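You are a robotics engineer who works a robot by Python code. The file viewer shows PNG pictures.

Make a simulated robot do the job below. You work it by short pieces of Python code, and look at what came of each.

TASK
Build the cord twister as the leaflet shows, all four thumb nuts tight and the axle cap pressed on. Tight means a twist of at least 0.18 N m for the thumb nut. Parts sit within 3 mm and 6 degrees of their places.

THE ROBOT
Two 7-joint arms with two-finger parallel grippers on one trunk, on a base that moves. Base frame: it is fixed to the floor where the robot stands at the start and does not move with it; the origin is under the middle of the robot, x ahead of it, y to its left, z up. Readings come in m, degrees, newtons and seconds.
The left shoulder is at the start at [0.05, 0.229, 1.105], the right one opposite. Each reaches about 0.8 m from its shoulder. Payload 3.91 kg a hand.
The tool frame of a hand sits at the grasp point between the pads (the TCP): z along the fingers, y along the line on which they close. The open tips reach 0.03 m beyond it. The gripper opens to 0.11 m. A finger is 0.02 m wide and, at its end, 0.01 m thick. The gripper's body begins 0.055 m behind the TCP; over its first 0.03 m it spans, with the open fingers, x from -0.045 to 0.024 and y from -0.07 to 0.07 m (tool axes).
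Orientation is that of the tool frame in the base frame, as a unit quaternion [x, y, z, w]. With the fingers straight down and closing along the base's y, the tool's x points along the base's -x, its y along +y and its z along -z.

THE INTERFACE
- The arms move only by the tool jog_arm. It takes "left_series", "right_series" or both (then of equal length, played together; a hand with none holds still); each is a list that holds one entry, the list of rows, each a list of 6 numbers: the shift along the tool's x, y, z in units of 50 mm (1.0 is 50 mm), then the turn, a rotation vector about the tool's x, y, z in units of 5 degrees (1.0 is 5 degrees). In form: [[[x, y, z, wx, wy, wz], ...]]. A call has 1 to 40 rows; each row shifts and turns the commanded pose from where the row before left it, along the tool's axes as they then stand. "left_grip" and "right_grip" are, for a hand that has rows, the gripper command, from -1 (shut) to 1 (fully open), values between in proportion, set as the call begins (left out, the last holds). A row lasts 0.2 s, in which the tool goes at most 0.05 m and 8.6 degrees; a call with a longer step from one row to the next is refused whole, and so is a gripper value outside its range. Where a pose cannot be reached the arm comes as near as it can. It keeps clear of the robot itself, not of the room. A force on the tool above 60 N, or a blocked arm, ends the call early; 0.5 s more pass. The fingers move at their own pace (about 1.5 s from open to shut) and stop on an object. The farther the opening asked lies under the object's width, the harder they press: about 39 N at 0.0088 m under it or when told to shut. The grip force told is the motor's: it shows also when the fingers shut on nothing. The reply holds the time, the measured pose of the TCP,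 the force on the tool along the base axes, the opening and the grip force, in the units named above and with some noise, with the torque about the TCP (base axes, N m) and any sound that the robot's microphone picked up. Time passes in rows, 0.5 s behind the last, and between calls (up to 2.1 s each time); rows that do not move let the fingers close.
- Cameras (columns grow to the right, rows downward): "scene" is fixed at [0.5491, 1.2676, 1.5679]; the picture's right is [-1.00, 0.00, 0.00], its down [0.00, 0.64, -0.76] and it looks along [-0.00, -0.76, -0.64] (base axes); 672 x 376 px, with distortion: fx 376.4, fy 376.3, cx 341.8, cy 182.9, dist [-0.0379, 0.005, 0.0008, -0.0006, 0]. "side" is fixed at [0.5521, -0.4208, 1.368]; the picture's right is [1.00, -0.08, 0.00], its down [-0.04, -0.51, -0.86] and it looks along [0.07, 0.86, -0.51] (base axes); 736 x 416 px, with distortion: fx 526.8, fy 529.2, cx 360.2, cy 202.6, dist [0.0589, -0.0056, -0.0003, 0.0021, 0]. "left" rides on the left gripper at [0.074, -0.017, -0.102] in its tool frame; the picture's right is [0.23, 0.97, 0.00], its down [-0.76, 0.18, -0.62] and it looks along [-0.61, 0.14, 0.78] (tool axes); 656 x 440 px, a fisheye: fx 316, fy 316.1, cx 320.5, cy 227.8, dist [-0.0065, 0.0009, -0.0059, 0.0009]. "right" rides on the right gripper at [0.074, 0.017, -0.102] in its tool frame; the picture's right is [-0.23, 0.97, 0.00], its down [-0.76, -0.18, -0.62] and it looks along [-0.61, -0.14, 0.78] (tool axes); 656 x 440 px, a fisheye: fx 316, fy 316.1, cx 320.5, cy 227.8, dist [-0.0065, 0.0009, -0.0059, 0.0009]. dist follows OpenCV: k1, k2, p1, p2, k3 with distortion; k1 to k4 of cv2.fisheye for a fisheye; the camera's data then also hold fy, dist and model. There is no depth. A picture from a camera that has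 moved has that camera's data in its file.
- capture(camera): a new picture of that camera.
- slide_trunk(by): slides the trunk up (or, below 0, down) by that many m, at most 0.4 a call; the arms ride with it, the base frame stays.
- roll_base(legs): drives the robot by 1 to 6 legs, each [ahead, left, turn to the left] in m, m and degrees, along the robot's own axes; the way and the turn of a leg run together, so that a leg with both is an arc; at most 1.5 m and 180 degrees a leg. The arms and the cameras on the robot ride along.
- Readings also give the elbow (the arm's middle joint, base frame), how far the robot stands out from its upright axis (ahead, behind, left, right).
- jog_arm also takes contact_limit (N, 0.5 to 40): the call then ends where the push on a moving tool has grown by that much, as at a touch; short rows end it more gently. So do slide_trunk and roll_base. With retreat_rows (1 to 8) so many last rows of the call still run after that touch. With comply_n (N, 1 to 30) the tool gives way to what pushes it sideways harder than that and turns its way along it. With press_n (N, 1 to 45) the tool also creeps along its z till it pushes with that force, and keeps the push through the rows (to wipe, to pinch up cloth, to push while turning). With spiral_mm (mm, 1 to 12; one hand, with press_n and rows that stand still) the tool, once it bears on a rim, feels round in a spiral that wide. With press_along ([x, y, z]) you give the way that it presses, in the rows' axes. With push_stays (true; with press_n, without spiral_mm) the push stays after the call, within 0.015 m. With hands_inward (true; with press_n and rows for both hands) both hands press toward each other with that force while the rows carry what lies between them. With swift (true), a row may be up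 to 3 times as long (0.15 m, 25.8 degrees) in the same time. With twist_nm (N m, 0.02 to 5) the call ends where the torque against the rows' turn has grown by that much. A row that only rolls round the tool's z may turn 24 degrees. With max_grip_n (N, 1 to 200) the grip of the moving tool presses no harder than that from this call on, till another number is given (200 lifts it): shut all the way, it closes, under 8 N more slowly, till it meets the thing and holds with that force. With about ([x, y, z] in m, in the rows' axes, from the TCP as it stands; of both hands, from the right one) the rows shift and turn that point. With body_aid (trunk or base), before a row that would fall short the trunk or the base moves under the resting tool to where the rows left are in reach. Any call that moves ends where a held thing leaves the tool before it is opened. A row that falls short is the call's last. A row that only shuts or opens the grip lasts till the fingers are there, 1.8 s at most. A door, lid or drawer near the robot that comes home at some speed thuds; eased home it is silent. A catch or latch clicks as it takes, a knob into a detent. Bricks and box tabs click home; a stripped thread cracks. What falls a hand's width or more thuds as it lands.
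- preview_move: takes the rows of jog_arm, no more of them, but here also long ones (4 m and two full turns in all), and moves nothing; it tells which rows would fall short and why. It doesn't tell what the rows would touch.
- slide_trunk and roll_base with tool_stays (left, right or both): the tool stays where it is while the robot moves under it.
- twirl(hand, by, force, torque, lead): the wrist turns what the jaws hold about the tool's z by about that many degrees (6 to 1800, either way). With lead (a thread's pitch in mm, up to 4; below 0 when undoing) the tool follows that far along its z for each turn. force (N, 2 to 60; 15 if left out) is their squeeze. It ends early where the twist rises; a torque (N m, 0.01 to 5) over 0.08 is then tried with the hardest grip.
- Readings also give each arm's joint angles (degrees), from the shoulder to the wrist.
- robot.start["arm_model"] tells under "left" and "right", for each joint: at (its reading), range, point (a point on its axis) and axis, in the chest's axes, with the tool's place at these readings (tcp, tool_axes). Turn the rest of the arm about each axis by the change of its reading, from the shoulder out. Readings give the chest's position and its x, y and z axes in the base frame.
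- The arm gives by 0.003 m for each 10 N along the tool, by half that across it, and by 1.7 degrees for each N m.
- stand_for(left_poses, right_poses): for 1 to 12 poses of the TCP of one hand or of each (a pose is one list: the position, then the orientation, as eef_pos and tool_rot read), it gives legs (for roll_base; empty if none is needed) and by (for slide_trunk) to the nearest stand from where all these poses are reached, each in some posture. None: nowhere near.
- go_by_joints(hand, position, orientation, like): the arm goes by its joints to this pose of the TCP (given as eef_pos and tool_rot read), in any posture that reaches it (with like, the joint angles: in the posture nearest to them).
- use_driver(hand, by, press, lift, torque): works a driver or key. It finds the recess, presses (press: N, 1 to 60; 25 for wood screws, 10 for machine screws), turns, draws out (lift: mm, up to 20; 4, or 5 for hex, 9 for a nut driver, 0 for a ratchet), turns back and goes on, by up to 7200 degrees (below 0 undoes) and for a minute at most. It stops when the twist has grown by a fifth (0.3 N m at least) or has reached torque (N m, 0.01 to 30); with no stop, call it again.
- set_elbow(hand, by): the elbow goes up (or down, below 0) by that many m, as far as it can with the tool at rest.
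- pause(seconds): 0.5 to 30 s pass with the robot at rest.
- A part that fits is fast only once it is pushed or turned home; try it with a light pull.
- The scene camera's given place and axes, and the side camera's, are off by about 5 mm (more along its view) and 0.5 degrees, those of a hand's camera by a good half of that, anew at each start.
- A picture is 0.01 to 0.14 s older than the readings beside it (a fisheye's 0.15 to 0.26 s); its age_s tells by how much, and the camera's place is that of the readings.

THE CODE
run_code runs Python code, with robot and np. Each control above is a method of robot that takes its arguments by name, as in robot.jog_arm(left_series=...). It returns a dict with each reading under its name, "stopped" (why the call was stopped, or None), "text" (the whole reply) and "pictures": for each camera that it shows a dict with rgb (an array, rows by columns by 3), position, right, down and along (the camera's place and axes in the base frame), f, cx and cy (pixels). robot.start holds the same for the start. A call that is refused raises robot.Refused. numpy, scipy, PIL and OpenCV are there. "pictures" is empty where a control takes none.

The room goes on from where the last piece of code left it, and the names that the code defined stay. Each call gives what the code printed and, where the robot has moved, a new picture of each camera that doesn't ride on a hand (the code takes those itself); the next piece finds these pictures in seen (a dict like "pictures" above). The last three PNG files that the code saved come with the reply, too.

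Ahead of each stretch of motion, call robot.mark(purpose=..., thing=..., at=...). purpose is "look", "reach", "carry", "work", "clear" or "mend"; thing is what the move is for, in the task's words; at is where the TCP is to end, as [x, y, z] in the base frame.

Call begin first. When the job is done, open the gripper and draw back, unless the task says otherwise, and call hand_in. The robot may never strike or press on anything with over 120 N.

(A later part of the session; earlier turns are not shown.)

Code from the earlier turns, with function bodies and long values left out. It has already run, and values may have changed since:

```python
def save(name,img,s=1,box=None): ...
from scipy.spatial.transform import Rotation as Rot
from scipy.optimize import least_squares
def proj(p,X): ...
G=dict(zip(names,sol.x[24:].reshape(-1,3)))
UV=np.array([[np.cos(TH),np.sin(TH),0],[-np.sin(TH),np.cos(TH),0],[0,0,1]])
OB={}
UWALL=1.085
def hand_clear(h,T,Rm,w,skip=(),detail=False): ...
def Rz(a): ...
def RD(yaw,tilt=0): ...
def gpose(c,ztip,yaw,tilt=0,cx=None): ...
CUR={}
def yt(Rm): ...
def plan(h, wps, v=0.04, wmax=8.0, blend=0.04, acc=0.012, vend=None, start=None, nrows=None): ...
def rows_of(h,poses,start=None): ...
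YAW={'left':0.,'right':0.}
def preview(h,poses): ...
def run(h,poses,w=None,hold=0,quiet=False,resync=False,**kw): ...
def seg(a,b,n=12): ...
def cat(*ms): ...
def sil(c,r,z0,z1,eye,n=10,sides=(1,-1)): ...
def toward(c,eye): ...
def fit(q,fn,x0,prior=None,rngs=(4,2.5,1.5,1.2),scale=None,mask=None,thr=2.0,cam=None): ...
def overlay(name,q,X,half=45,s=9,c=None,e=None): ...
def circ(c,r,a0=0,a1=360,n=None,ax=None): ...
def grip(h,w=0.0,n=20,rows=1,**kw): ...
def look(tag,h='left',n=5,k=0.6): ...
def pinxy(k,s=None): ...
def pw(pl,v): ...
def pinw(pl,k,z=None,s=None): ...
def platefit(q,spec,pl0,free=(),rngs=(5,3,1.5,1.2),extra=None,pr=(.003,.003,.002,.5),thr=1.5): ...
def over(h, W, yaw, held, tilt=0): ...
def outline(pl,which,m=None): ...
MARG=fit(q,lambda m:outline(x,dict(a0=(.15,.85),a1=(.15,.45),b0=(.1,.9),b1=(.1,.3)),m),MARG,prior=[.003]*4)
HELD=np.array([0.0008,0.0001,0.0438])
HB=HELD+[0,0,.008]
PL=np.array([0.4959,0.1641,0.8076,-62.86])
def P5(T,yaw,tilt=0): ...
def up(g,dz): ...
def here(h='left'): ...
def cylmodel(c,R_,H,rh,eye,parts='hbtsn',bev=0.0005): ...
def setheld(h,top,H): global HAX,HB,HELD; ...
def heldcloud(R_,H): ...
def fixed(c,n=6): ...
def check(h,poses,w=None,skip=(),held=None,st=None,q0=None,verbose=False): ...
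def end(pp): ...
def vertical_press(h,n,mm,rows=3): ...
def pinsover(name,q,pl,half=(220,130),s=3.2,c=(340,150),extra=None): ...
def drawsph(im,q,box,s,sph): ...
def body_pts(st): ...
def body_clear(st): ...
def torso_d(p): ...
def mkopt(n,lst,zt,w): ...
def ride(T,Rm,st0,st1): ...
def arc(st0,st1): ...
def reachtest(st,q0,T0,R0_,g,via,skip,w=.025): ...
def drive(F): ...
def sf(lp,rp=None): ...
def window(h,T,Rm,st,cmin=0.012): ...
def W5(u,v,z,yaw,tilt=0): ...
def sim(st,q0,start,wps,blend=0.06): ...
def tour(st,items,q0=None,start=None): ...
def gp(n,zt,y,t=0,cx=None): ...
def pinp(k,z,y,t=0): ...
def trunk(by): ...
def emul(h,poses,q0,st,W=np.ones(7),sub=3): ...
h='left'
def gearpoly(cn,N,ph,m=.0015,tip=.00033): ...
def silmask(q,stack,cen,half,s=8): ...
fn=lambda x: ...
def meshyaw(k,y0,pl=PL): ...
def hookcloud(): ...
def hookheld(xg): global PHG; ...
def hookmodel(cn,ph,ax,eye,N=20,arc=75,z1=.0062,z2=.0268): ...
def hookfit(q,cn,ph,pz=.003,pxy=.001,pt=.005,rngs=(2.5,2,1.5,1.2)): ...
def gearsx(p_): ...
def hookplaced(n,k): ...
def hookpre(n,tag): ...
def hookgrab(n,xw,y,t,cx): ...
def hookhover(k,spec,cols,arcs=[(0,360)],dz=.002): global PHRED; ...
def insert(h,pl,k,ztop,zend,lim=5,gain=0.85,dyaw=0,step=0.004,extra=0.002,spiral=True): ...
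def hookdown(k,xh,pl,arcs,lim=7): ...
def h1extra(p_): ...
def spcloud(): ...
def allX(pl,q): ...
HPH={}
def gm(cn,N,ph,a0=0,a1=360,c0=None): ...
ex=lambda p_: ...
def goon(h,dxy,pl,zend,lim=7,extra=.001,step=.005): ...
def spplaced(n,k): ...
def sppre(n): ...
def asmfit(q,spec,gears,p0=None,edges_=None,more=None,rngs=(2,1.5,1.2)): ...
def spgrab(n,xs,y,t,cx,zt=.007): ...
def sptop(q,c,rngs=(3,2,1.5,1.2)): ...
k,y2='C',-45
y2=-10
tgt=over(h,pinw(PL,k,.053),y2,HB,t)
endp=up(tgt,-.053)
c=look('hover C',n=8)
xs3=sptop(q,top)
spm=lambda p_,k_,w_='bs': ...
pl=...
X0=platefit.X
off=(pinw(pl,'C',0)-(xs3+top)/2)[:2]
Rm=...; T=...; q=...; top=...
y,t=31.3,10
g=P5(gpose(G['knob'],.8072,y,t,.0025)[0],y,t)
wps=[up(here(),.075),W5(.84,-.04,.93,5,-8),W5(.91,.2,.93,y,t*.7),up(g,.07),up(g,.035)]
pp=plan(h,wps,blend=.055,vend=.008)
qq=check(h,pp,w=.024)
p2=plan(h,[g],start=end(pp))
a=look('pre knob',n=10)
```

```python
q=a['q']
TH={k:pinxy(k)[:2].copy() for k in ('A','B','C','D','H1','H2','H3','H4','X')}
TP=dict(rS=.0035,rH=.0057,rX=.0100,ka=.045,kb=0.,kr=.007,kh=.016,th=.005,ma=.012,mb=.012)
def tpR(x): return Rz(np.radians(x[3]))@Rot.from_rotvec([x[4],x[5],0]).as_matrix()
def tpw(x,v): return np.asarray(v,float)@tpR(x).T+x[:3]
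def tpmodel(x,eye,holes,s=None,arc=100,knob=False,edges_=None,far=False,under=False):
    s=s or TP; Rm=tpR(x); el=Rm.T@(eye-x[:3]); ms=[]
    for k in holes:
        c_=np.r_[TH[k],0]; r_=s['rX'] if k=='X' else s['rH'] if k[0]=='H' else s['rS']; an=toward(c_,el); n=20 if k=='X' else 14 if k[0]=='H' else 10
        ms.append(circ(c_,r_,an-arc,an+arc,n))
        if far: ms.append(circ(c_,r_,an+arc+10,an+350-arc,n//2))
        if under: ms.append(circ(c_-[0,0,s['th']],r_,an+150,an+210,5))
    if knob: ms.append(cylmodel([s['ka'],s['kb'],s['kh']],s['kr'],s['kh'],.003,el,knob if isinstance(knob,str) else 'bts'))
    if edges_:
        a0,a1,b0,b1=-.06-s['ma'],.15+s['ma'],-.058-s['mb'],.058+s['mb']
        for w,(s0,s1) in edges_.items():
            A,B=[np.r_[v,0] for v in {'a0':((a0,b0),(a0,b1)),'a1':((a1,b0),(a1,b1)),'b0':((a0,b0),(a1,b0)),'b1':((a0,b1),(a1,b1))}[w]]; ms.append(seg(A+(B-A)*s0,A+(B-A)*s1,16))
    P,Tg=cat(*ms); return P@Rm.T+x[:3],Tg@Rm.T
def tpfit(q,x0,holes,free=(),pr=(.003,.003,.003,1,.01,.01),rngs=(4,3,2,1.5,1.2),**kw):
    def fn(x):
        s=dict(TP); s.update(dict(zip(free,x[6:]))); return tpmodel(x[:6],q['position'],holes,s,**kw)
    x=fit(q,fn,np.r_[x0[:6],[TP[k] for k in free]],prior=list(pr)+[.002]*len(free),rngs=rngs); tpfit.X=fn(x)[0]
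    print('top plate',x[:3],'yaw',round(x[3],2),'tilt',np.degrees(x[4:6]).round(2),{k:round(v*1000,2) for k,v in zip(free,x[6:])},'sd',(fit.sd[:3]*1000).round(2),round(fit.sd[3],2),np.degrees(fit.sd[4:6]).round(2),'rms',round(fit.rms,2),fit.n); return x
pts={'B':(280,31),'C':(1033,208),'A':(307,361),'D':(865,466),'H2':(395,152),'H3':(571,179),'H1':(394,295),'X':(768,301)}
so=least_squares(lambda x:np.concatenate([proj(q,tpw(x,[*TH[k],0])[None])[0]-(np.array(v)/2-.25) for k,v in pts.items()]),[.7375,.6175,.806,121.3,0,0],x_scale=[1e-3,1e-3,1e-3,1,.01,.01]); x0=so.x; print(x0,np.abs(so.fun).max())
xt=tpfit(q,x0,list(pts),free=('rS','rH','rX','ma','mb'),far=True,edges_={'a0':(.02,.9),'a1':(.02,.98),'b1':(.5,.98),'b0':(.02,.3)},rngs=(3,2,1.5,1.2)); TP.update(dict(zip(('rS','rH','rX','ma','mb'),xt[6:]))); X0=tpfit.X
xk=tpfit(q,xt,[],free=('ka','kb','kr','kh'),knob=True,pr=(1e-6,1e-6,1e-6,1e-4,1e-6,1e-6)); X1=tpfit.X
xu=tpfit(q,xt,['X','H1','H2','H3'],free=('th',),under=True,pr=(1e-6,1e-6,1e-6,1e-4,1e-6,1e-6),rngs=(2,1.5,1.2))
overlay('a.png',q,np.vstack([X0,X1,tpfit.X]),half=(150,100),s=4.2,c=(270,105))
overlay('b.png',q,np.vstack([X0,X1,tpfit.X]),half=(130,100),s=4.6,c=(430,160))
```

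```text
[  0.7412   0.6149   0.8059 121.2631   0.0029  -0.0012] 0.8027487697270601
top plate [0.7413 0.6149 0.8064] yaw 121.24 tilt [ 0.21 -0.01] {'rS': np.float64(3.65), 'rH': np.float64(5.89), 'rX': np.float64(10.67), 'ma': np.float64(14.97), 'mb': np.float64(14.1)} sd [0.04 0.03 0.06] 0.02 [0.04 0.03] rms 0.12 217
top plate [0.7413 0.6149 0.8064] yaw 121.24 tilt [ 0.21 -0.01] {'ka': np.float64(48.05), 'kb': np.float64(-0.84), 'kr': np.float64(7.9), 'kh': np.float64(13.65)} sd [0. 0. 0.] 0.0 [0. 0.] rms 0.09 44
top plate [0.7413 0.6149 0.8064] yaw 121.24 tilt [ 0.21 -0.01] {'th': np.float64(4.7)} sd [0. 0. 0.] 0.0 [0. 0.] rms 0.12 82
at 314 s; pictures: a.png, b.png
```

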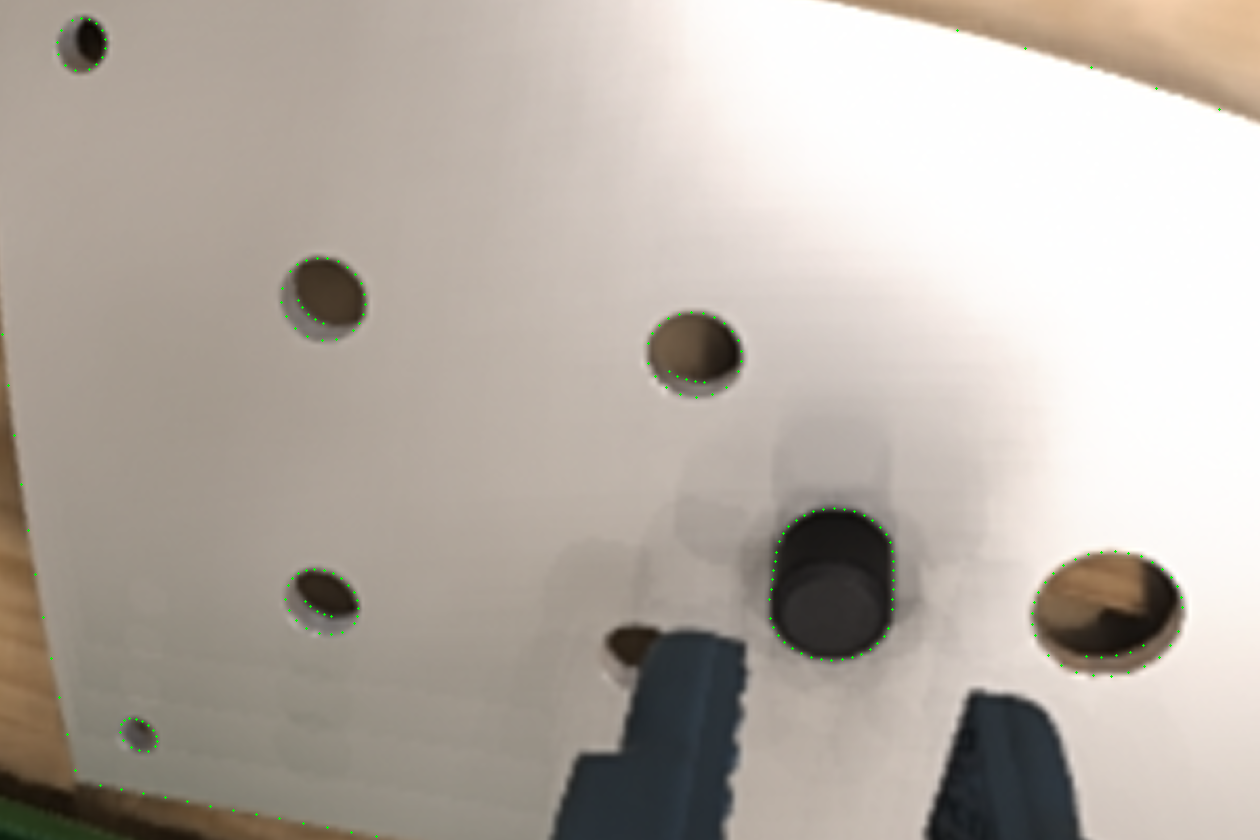

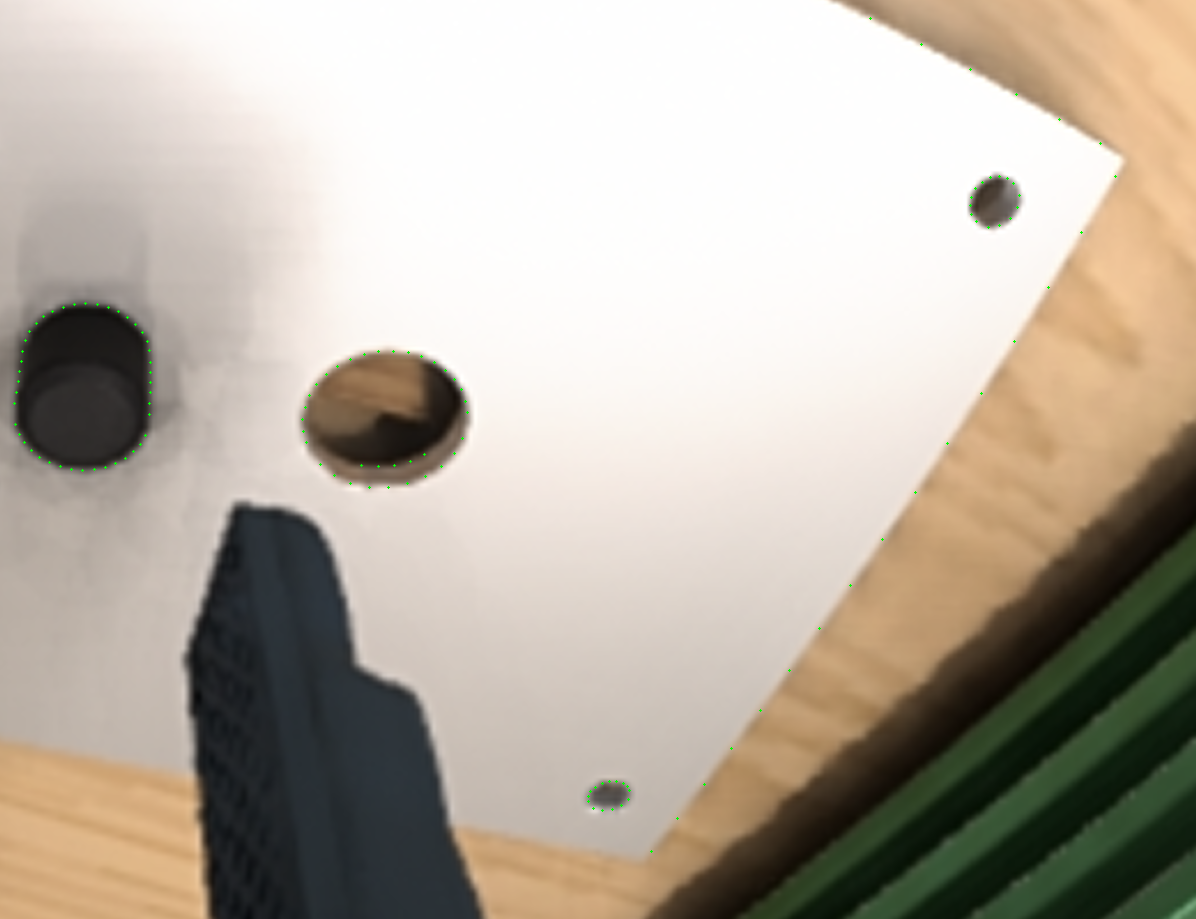

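```python
TP.update(ka=.048,kb=-.0003,kr=.008,kh=.014,th=.005,ma=.015,mb=.014)
kw_=tpw(xt,[TP['ka'],TP['kb'],0]); print(kw_)
y=xt[3]-90; g=P5(gpose(kw_,kw_[2]+.0008,y,t,.002)[0],y,t); print(g)
robot.mark(purpose='reach',thing='top plate',at=[float(v) for v in g[:3]])
r=run(h,plan(h,[g],v=.012,acc=.005),w=.026,contact_limit=4)
print(CUR[h][0]-g[:3])
if CUR[h][0][2]-g[2]<.003:
    grip(h,0,200,4)
    b=look('grip knob',n=10); q=b['q']; save('b.png',b['rgb'],2)
    xt2=tpfit(q,xt,['C','A','H2','H3','H1','X','D'],far=True,edges_={'a0':(.02,.7),'a1':(.02,.98),'b1':(.7,.98)},rngs=(4,3,2,1.5,1.2))
    overlay('a.png',q,tpfit.X,half=(300,150),s=2.1,c=(330,150))
```

```text
[0.7166 0.6561 0.8064]
[ 0.7139  0.6545  0.8385 31.2387 10.    ]
t316.0 l [0.7125 0.6539 0.8384] ytr [31.4 10.  -0.2] err [-1.4 -0.6 -0.1] F [-1.0, 0.4, 0.0] M [0.04, 0.03, 0.03] w 0.0255 0.1 q [56.3, 96.3, -121.8, 65.6, 128.4, -27.6, 27.4] phi 28.0 stop: None
   >> left joints allow a turn about the tool's z of: [200.0, -140.0]
   >> stops so far: 1
[0. 0. 0.]
t317.1 l [0.7124 0.6537 0.8384] ytr [31.5 10.3  0.3] err [-1.5 -0.8 -0.1] F [-0.7, -0.7, 0.0] M [-0.01, 0.01, 0.04] w 0.0153 39.5 q [55.8, 96.3, -121.2, 65.9, 126.7, -27.5, 29.0] phi 27.0 stop: None
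   >> left joints allow a turn about the tool's z of: [200.0, -140.0]
   >> stops so far: 1
top plate [0.7413 0.6151 0.8064] yaw 121.3 tilt [0.25 0.17] {} sd [0.04 0.03 0.04] 0.02 [0.04 0.03] rms 0.11 186
at 317 s; pictures: scene, side, b.png, a.png
```

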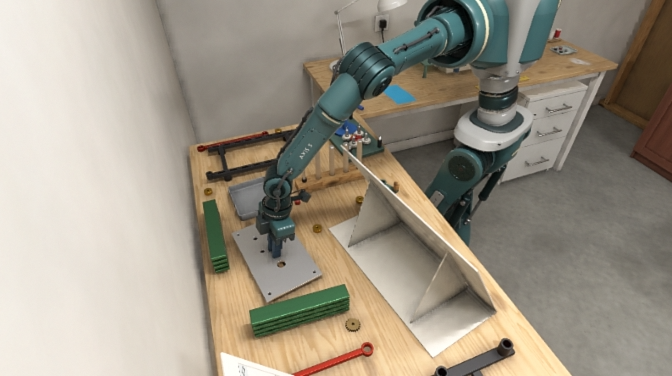

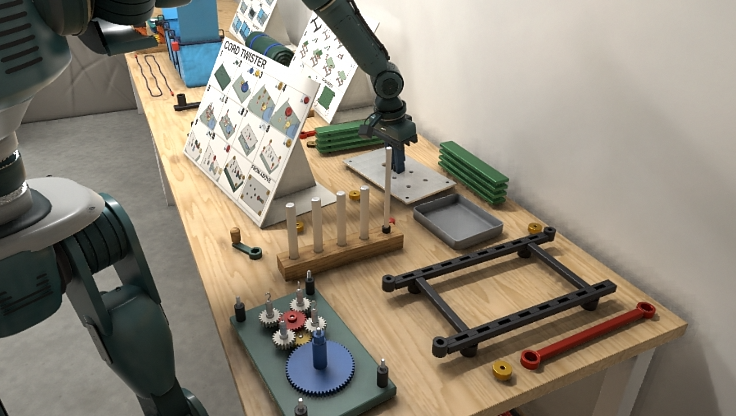

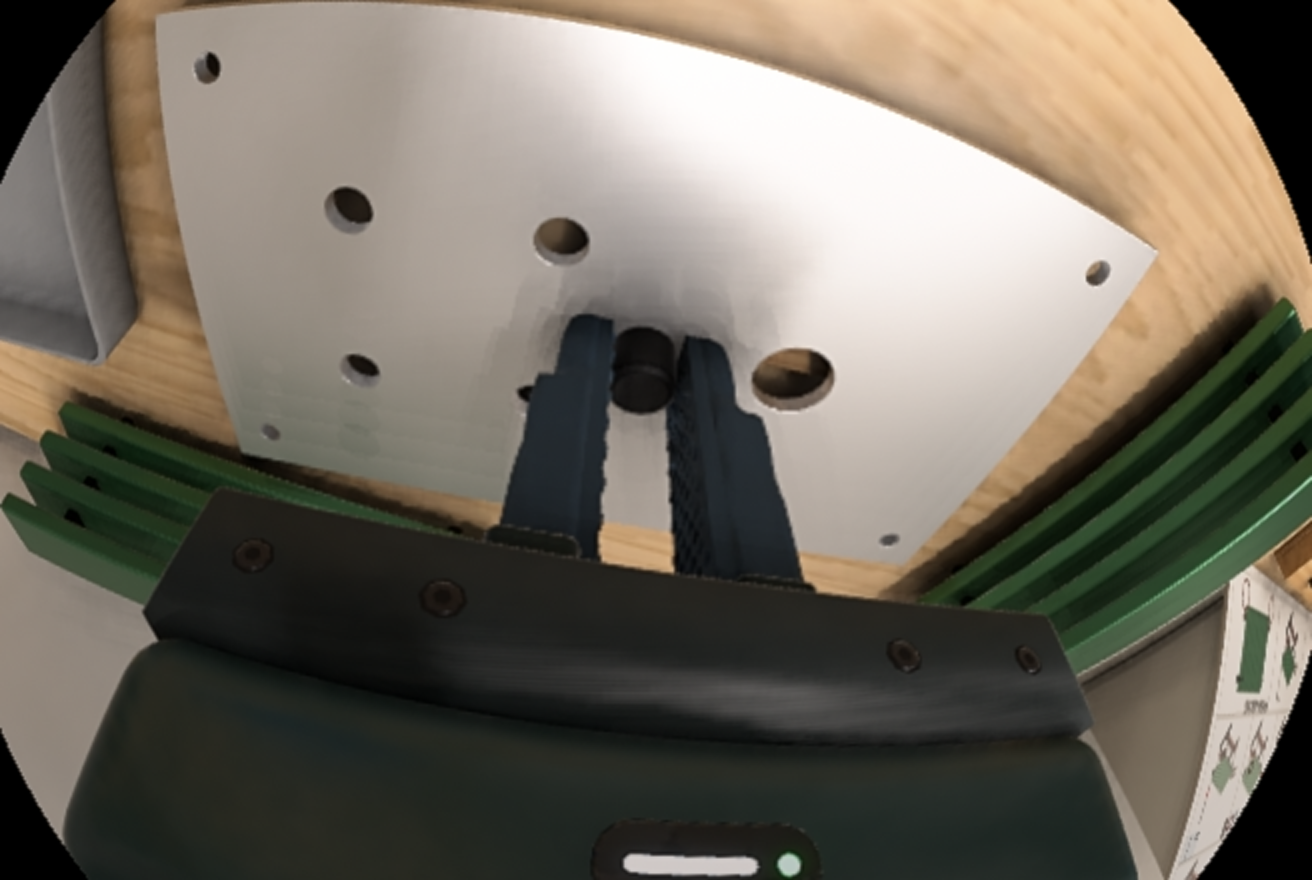

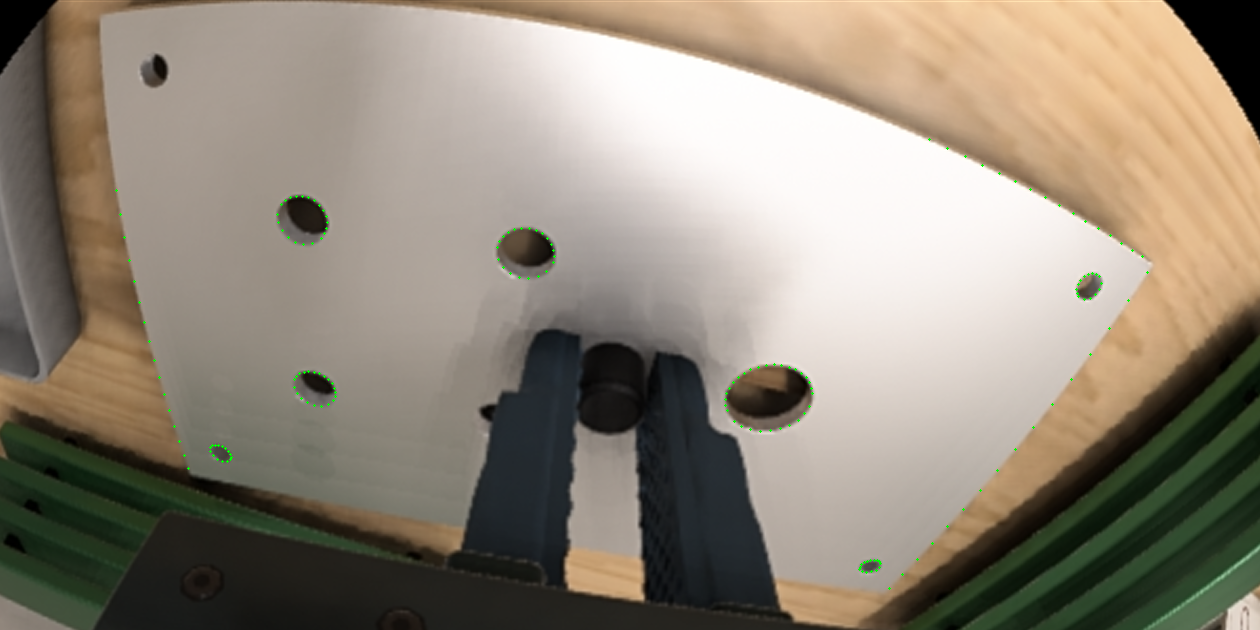

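```python
def tpheld(x):
    global TPO,TPR
    T,Rm=CUR[h]; TPO=Rm.T@(x[:3]-T); TPR=Rm.T@tpR(x)
def tpnow():
    T,Rm=CUR[h]; R_=Rm@TPR; yw=np.degrees(np.arctan2(R_[1,0],R_[0,0])); rv=Rot.from_matrix(Rz(np.radians(yw)).T@R_).as_rotvec(); return np.r_[T+Rm@TPO,yw+np.degrees(rv[2]),rv[0],rv[1]]
def tptool(pl,zb):
    # tool pose that puts the plate's underside zb over the base plate, level and in line
    Rp=Rz(np.radians(pl[3])); Rm=Rp@TPR.T; return pinw(pl,'M',zb+.005)-Rm@TPO,Rm
tpheld(xt2); OB_KNOB=OB.pop('knob')
aa,bb=np.meshgrid(np.linspace(-.075,.165,49),np.linspace(-.072,.072,30)); PCL=np.c_[aa.ravel(),bb.ravel(),np.full(aa.size,-.005)]@TPR.T+TPO
Tt,Rt=tptool(PL,.069); yt_,tt_,rr_=yt(Rt); print(Tt,yt_,tt_,rr_,UV@Tt)
tgt=P5(Tt,yt_,tt_); y0=YAW[h]
wps=[up(here(),.10),W5(.905,.17,.942,y0-6,10),W5(.885,.0,.945,y0-14,10),W5(.76,-.085,.947,y0-85,10),up(tgt,.03),tgt]
pp=plan(h,wps,v=.03,wmax=7,blend=.05,acc=.006,vend=.004); qq=check(h,pp,held=PCL); print(len(pp))
print('wall',[int(1000*(UWALL-((PCL@p[1].T+p[0])@UV[0]).max())) for p in pp])
check(h,plan(h,[up(tgt,-.0425)],start=end(pp)),q0=qq,w=.0153); check(h,plan(h,[up(tgt,-.0425)],start=end(pp)),q0=qq,w=.021)
for i in range(0,len(pp),40): r_=robot.preview_move(left_series=[rows_of(h,pp[::2]+[pp[-1]])]); print(r_['text'])
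```

```text
[0.5214 0.1234 0.9138] -152.76549338286242 10.460596419782513 0.3492917396053284 [ 0.5304 -0.0754  0.9138]
rows 44 hand [('g2', (16, 43)), ('pinX', (23, 41)), ('rod5', (34, 11)), ('nut2', (115, 0))] arm 65 mm @0 joint 3 margin 27 @0 short 0.0 maxstep 6 end q [ 60.  60. -84. 112.  77. -71. -55.]
  held [23 23 23 23 37 52 55 56 59 61 64 67 66 63 61 61 63 67 71 76 77 77 77 78 78 78 68 60 54 39 28 30 31 30 28 26 26 25 23 20 14  5  2  1]
44
wall [86, 86, 86, 86, 86, 88, 89, 91, 92, 94, 98, 102, 109, 114, 114, 115, 115, 116, 119, 123, 130, 138, 148, 161, 177, 195, 215, 239, 249, 260, 272, 286, 302, 321, 341, 363, 387, 410, 431, 449, 463, 473, 475, 475]
rows 4 hand [('g2', (4, 3)), ('g1', (9, 1))] arm 86 mm @3 joint 4 margin 32 @0 short 0.0 maxstep 2 end q [ 57.  57. -87. 107.  74. -66. -57.]
rows 4 hand [('blue', (3, 3)), ('g1', (8, 1))] arm 86 mm @3 joint 4 margin 32 @0 short 0.0 maxstep 2 end q [ 57.  57. -87. 107.  74. -66. -57.]
every row is in reach
every row is in reach
at 317 s; pictures: scene, side
```

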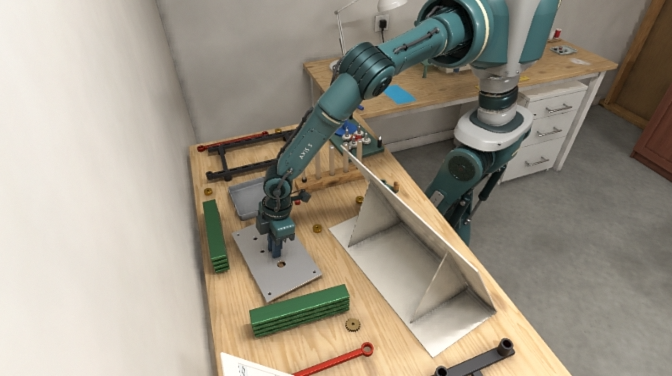

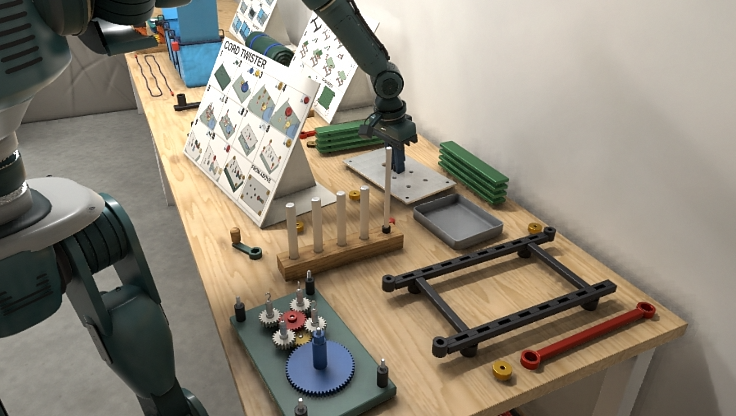

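```python
robot.mark(purpose='carry',thing='top plate',at=[float(v) for v in Tt])
r=run(h,plan(h,[up(here(),.09)+[.002,-.004,0,0,0]],v=.025,acc=.006),hold=2)
c=look('lifted plate',n=8); q=c['q']; x0=tpnow()
xt3=tpfit(q,x0,['B','C','A','H2','H3','H1','X','D'],far=True,edges_={'a0':(.3,.95),'a1':(.02,.98)},rngs=(5,4,3,2,1.5,1.2)); print((xt3[:3]-x0[:3])*1000,xt3[3]-x0[3],np.degrees(xt3[4:6]-x0[4:6]))
overlay('a.png',q,tpfit.X,half=(300,150),s=2.1,c=(330,150))
```

```text
t319.4 l [0.7159 0.6472 0.929 ] ytr [31.3  9.9  0.1] err [ 0.9 -2.8  0.5] F [0.0, -0.4, -4.9] M [-0.03, 0.0, -0.02] w 0.0153 38.7 q [56.9, 110.1, -103.9, 77.5, 107.7, -42.1, 38.9] phi 46.0 stop: None
   >> left joints allow a turn about the tool's z of: [210.0, -140.0]
   >> stops so far: 1
top plate [0.7432 0.6097 0.8969] yaw 121.25 tilt [0.38 0.31] {} sd [0.04 0.03 0.04] 0.02 [0.04 0.03] rms 0.15 183
[-0.1429  0.0245  0.0272] -0.025118337443217342 [-0.0346 -0.0026]
at 319 s; pictures: scene, side, a.png
```

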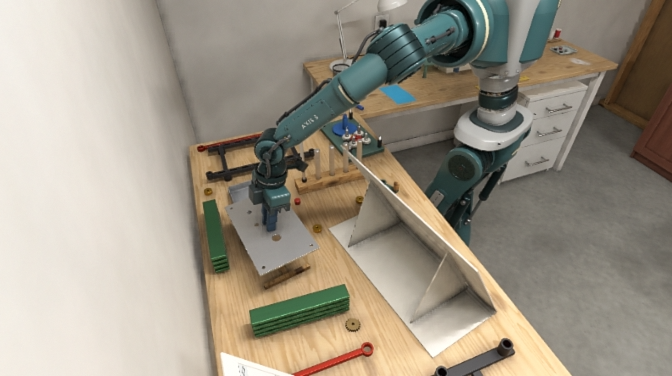

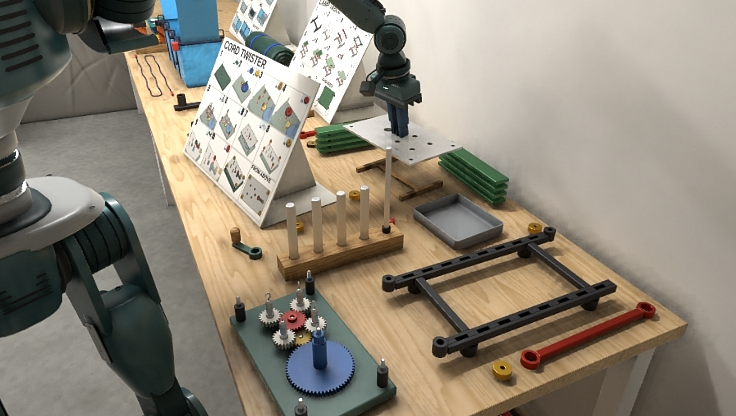

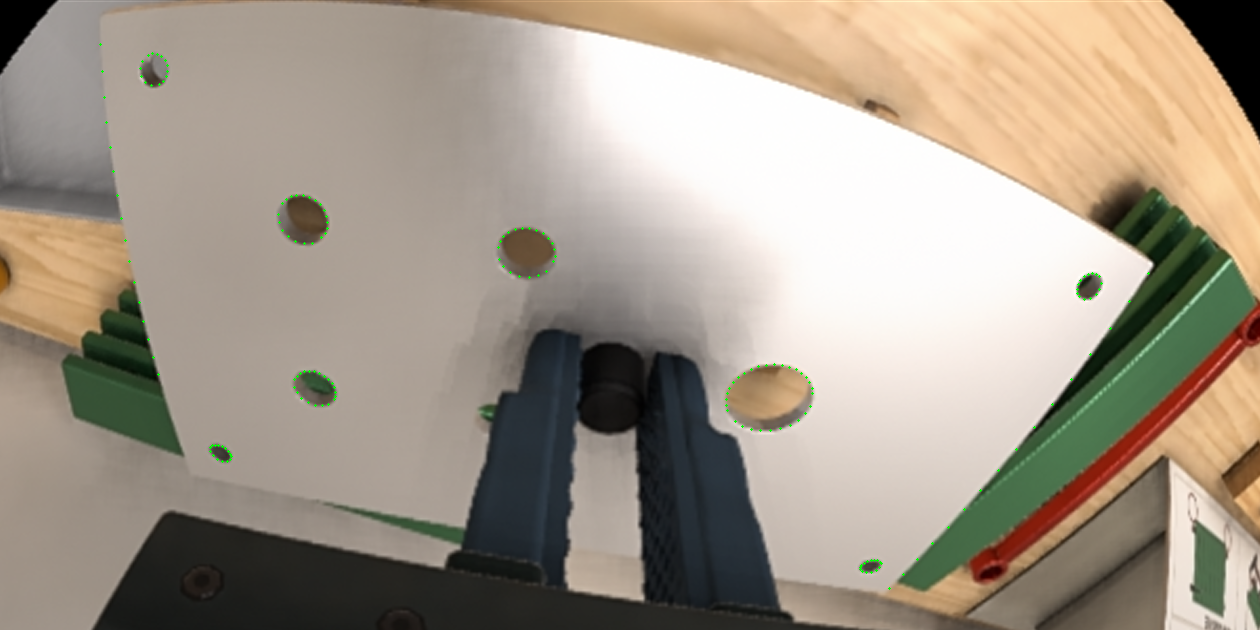

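```python
tpheld(xt3)
Tt,Rt=tptool(PL,.081); yt_,tt_,rr_=yt(Rt); tgt=P5(Tt,yt_,10.2); y0=YAW[h]
wps=[W5(.915,.17,.942,y0-6,10),W5(.89,.0,.945,y0-14,10),W5(.76,-.085,.947,y0-85,10),up(tgt,.022),tgt]
pp=plan(h,wps,v=.034,wmax=7.6,blend=.05,acc=.007,vend=.005); qq=check(h,pp,held=PCL); print(len(pp))
if len(pp)<=37:
    r=run(h,pp,hold=3)
    c=look('hover plate',n=10); q=c['q']; x0=tpnow()
    xt4=tpfit(q,x0,['B','C','A','H2','H3','H1','X','D'],far=True,edges_={'a0':(.3,.95),'a1':(.02,.98)},rngs=(4,3,2,1.5,1.2)); print((xt4[:3]-x0[:3])*1000,xt4[3]-x0[3],np.degrees(xt4[4:6]-x0[4:6]))
    save('b.png',c['rgb'],2)
    overlay('a.png',q,np.vstack([tpfit.X,allX(PL,q)]),half=(300,150),s=2.1,c=(330,150))
```

```text
rows 38 hand [('pinX', (24, 37)), ('rod5', (38, 8)), ('wall', (137, 6))] arm 96 mm @26 joint 4 margin 29 @35 short 0.0 maxstep 6 end q [ 65.  60. -88. 114.  79. -71. -54.]
  held [45 45 46 48 50 54 57 60 64 67 68 67 68 71 75 77 77 77 77 78 78 72 62 57 42 29 31 33 32 29 29 29 28 26 23 18 11  7]
38
at 319 s; pictures: none, as the robot has not moved
```

```python
pp=plan(h,wps,v=.036,wmax=7.9,blend=.05,acc=.007,vend=.005); qq=check(h,pp,held=PCL); print(len(pp))
r=run(h,pp,hold=min(3,40-len(pp)))
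c=look('hover plate',n=10); q=c['q']; x0=tpnow()
xt4=tpfit(q,x0,['B','C','A','H2','H3','H1','X','D'],far=True,edges_={'a0':(.3,.95),'a1':(.02,.98)},rngs=(4,3,2,1.5,1.2)); print((xt4[:3]-x0[:3])*1000,xt4[3]-x0[3],np.degrees(xt4[4:6]-x0[4:6]))
save('b.png',c['rgb'],2)
overlay('a.png',q,np.vstack([tpfit.X,allX(PL,q)]),half=(300,150),s=2.1,c=(330,150))
```

```text
rows 37 hand [('pinX', (24, 36)), ('rod5', (38, 8)), ('wall', (137, 6))] arm 96 mm @25 joint 4 margin 29 @34 short 0.0 maxstep 6 end q [ 65.  60. -88. 114.  79. -71. -54.]
  held [45 45 46 48 50 54 57 61 65 67 67 67 69 73 76 77 77 77 78 78 76 63 59 45 30 31 33 32 29 29 29 28 26 23 18 11  7]
37
t327.5 l [0.5212 0.1238 0.9258] ytr [-152.8   10.4    0.1] err [-0.   0.4  0. ] F [0.2, 0.4, -3.3] M [-0.03, -0.01, -0.01] w 0.0153 38.8 q [64.2, 60.6, -86.9, 113.7, 79.0, -71.3, -54.8] phi 90.0 stop: None
   >> left joints allow a turn about the tool's z of: [110.0, -230.0]
   >> stops so far: 1
top plate [0.4957 0.1641 0.8938] yaw -62.94 tilt [0.04 0.2 ] {} sd [0.04 0.03 0.04] 0.02 [0.04 0.03] rms 0.18 185
[-0.0201  0.1686 -0.0805] -0.052752331375124584 [-0.0551 -0.0815]
at 328 s; pictures: scene, side, b.png, a.png
```

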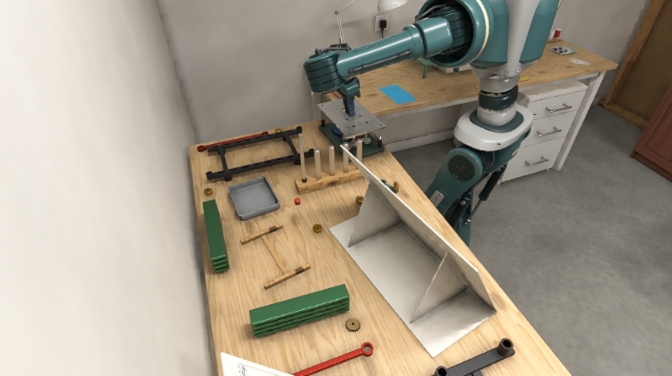

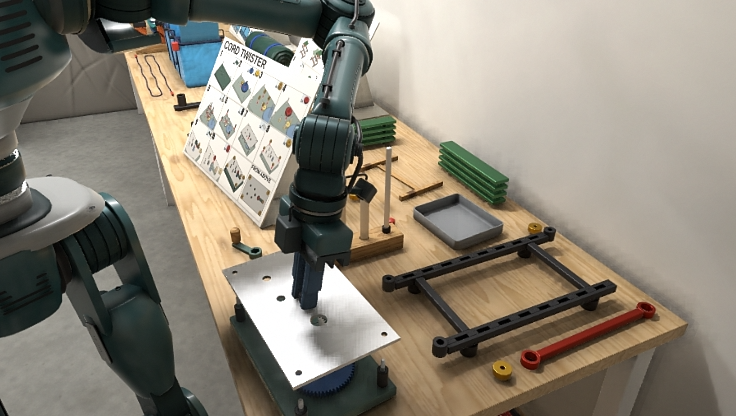

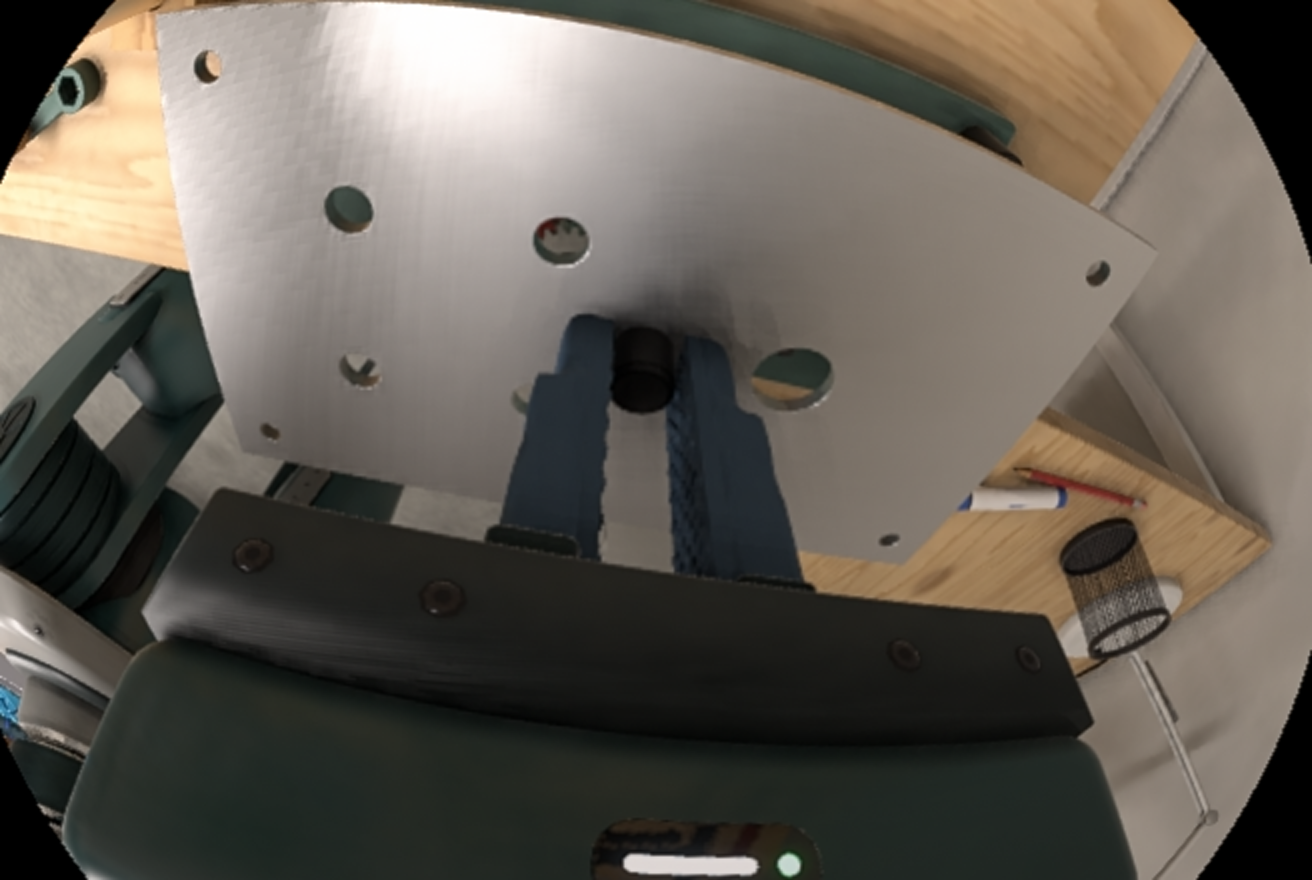

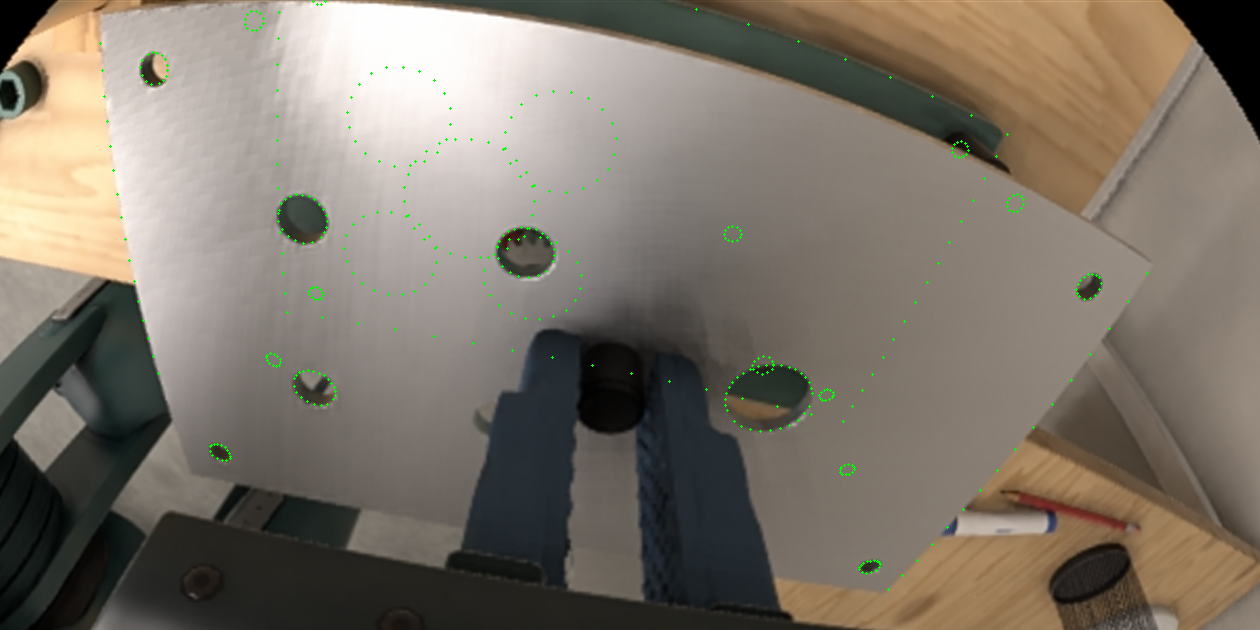

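```python
def bedge(p_,s0,s1,z): return seg(pw(p_,[s0,.058+MARG[3],z]),pw(p_,[s1,.058+MARG[3],z]),16)
print(MARG)
more=lambda p_:cat(gm(pinw(p_,'H4',.018),20,HPH['H4'],5,65),cylmodel(pinw(p_,'C',.0265),.0074,.0265,.0034,q['position'],'B'),sil(pinw(p_,'C',0),.0074,p_[2]+.002,p_[2]+.016,q['position'],6,sides=(1,)))
pl=platefit(q,{},PL,rngs=(3,2,1.5,1.2),extra=more,pr=(.002,.002,.0007,.15)); X0=platefit.X
t1=overlay(None,q,np.vstack([X0,outline(pl,{'b1':(0,1),'b0':(0,1),'a1':(0,1)})[0],circ(pinw(pl,'X',.074),.002)[0]]),half=(40,30),s=7,c=(281,120))
t2=overlay(None,q,np.vstack([X0,outline(pl,{'b1':(0,1),'b0':(0,1),'a1':(0,1)})[0]]),half=(40,30),s=7,c=(485,65))
t3=overlay(None,q,np.vstack([outline(pl,{'b1':(0,1),'b0':(0,1),'a1':(0,1)})[0],circ(pinw(pl,'X',.074),.002)[0]]),half=(40,30),s=7,c=(396,185))
t4=overlay(None,q,np.vstack([outline(pl,{'b1':(0,1)})[0]]),half=(40,30),s=7,c=(390,25))
save('a.png',np.clip(np.vstack([np.hstack([t1,t2]),np.hstack([t3,t4])])*1.5,0,255).astype(np.uint8))
s_=fixed('side',8); print(s_.keys())
overlay('b.png',s_,np.vstack([tpmodel(xt4,s_['position'],['A','C','D','H1','H4','X'],far=True,edges_={'a1':(0,1),'b0':(0,1)})[0]]+[circ(pinw(PL,k_,z_),r_)[0] for k_ in 'CD' for z_,r_ in ((.043,.002),(.0265,.0074))]),half=(100,85),s=6,c=(312,333))
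```

```text
[0.0143 0.0145 0.0123 0.0129]
plate [0.4957 0.1636 0.8074] -62.77 {} sd [0.15 0.12 0.3 ] 0.06 rms 0.16 33
dict_keys(['position', 'right', 'down', 'along', 'f', 'cx', 'cy', 'fy', 'dist', 'model', 'age_s', 'rgb', 'f32'])
at 328 s; pictures: a.png, b.png
```

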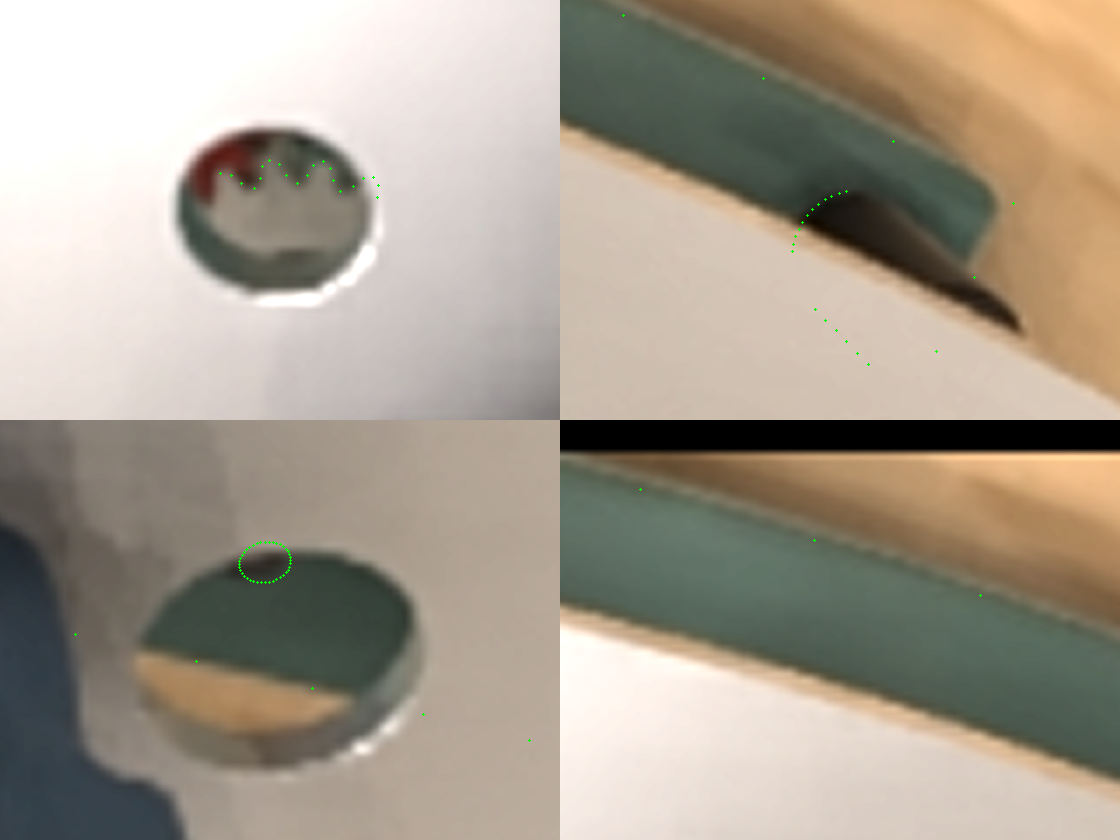

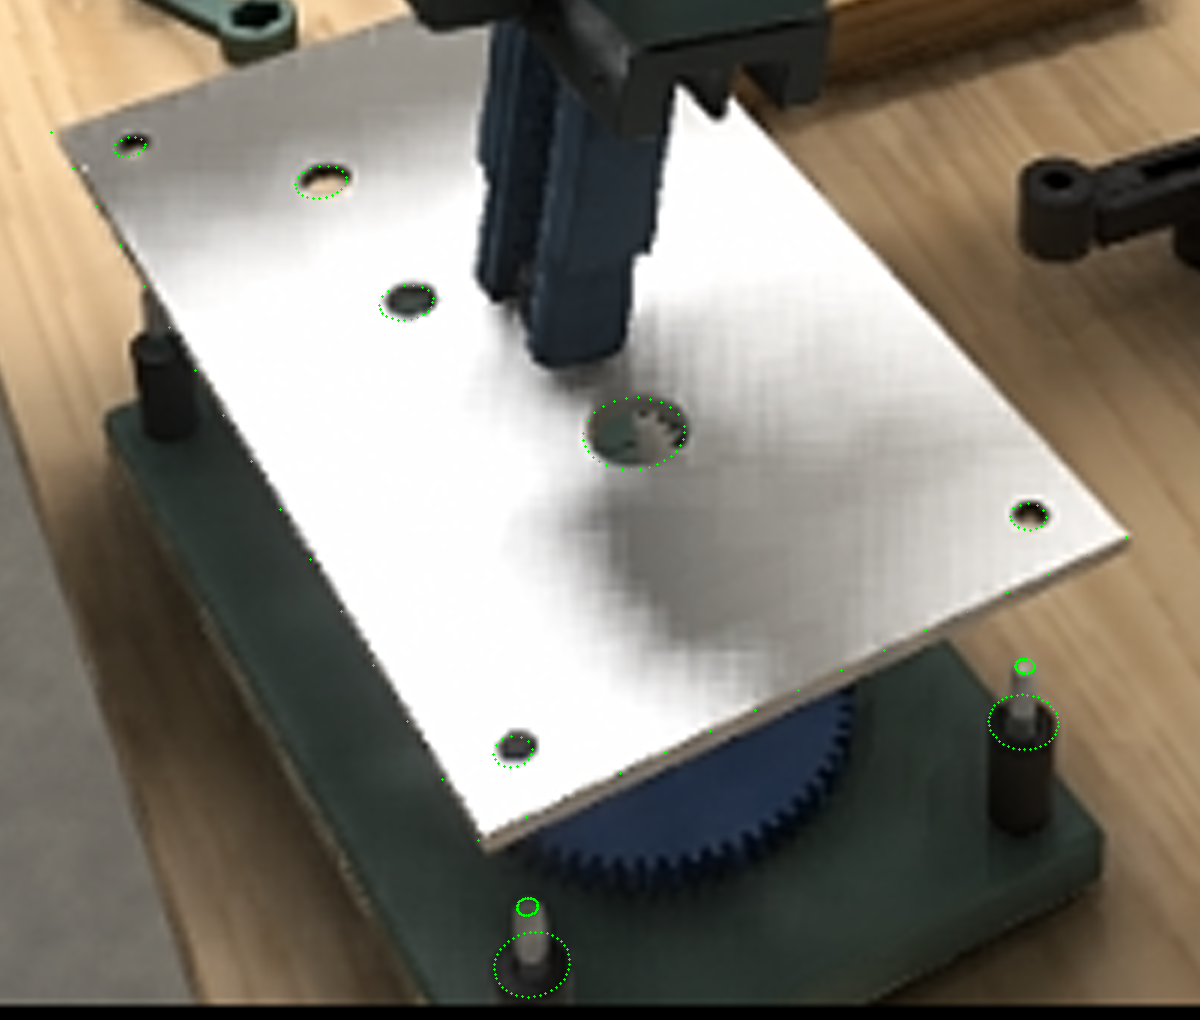

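```python
def siderel(s_,xt_,pl_,spec={'A':'s','C':'sb','D':'s'},holes=('A','C','D','H1','H4','X'),ed={'a1':(.02,.98),'b0':(.02,.98),'b1':(.6,.98)}):
    xs_=tpfit(s_,xt_,list(holes),far=True,edges_=ed,pr=(.003,.003,1e-5,.5,1e-5,1e-5),rngs=(2,1.5,1.2)); X0=tpfit.X
    def mb(p_):
        ms=[]
        for k_,w_ in spec.items():
            ms.append(sil(pinw(p_,k_,0),.0074,p_[2]+(.014 if k_=='D' else .002),p_[2]+(.025 if k_!='A' else .02),s_['position'],8))
            if 'b' in w_: ms.append(cylmodel(pinw(p_,k_,.0265),.0074,.0265,.003,s_['position'],'b'))
            if k_!='A' and xt_[2]-p_[2]>.055: ms.append(sil(pinw(p_,k_,0),.0029,p_[2]+.030,p_[2]+.042,s_['position'],6))
        if xt_[2]-p_[2]>.065: ms.append(circ(pinw(p_,'X',0),.0458,-110,-60,12))
        return cat(*ms)
    ps_=platefit(s_,{},pl_,rngs=(2,1.5,1.2),extra=mb,pr=(.003,.003,1e-5,.5)); siderel.X=np.vstack([X0,platefit.X])
    for k_ in ('A','M','X','C','D'): print(k_,'stud minus hole',((pinw(ps_,k_,0)-tpw(xs_,[*pinxy(k_)[:2],0]))[:2]*1000).round(2))
    return xs_,ps_
xs_,ps_=siderel(s_,xt4,PL)
for k_ in ('A','M','X','C','D'): print(k_,'hand cam',((pinw(pl,k_,0)-tpw(xt4,[*pinxy(k_)[:2],0]))[:2]*1000).round(2),'readings',((pinw(PL,k_,0)-tpw(xt4,[*pinxy(k_)[:2],0]))[:2]*1000).round(2))
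overlay('b.png',s_,siderel.X,half=(100,85),s=6,c=(312,333))
```

```text
top plate [0.4966 0.1651 0.8938] yaw -63.02 tilt [0.04 0.2 ] {} sd [0.08 0.07 0.01] 0.04 [0. 0.] rms 0.14 164
plate [0.4962 0.1638 0.8076] -63.11 {} sd [0.1  0.17 0.01] 0.05 rms 0.3 87
A stud minus hole [-0.3  -1.21]
M stud minus hole [-0.34 -1.32]
X stud minus hole [-0.45 -1.38]
C stud minus hole [-0.5 -1.5]
D stud minus hole [-0.57 -1.35]
A hand cam [-0.08 -0.81] readings [ 0.18 -0.15]
M hand cam [-0.01 -0.59] readings [ 0.21 -0.04]
X hand cam [ 0.21 -0.48] readings [0.32 0.01]
C hand cam [ 0.29 -0.26] readings [0.35 0.11]
D hand cam [ 0.44 -0.55] readings [ 0.42 -0.02]
at 328 s; pictures: b.png
```

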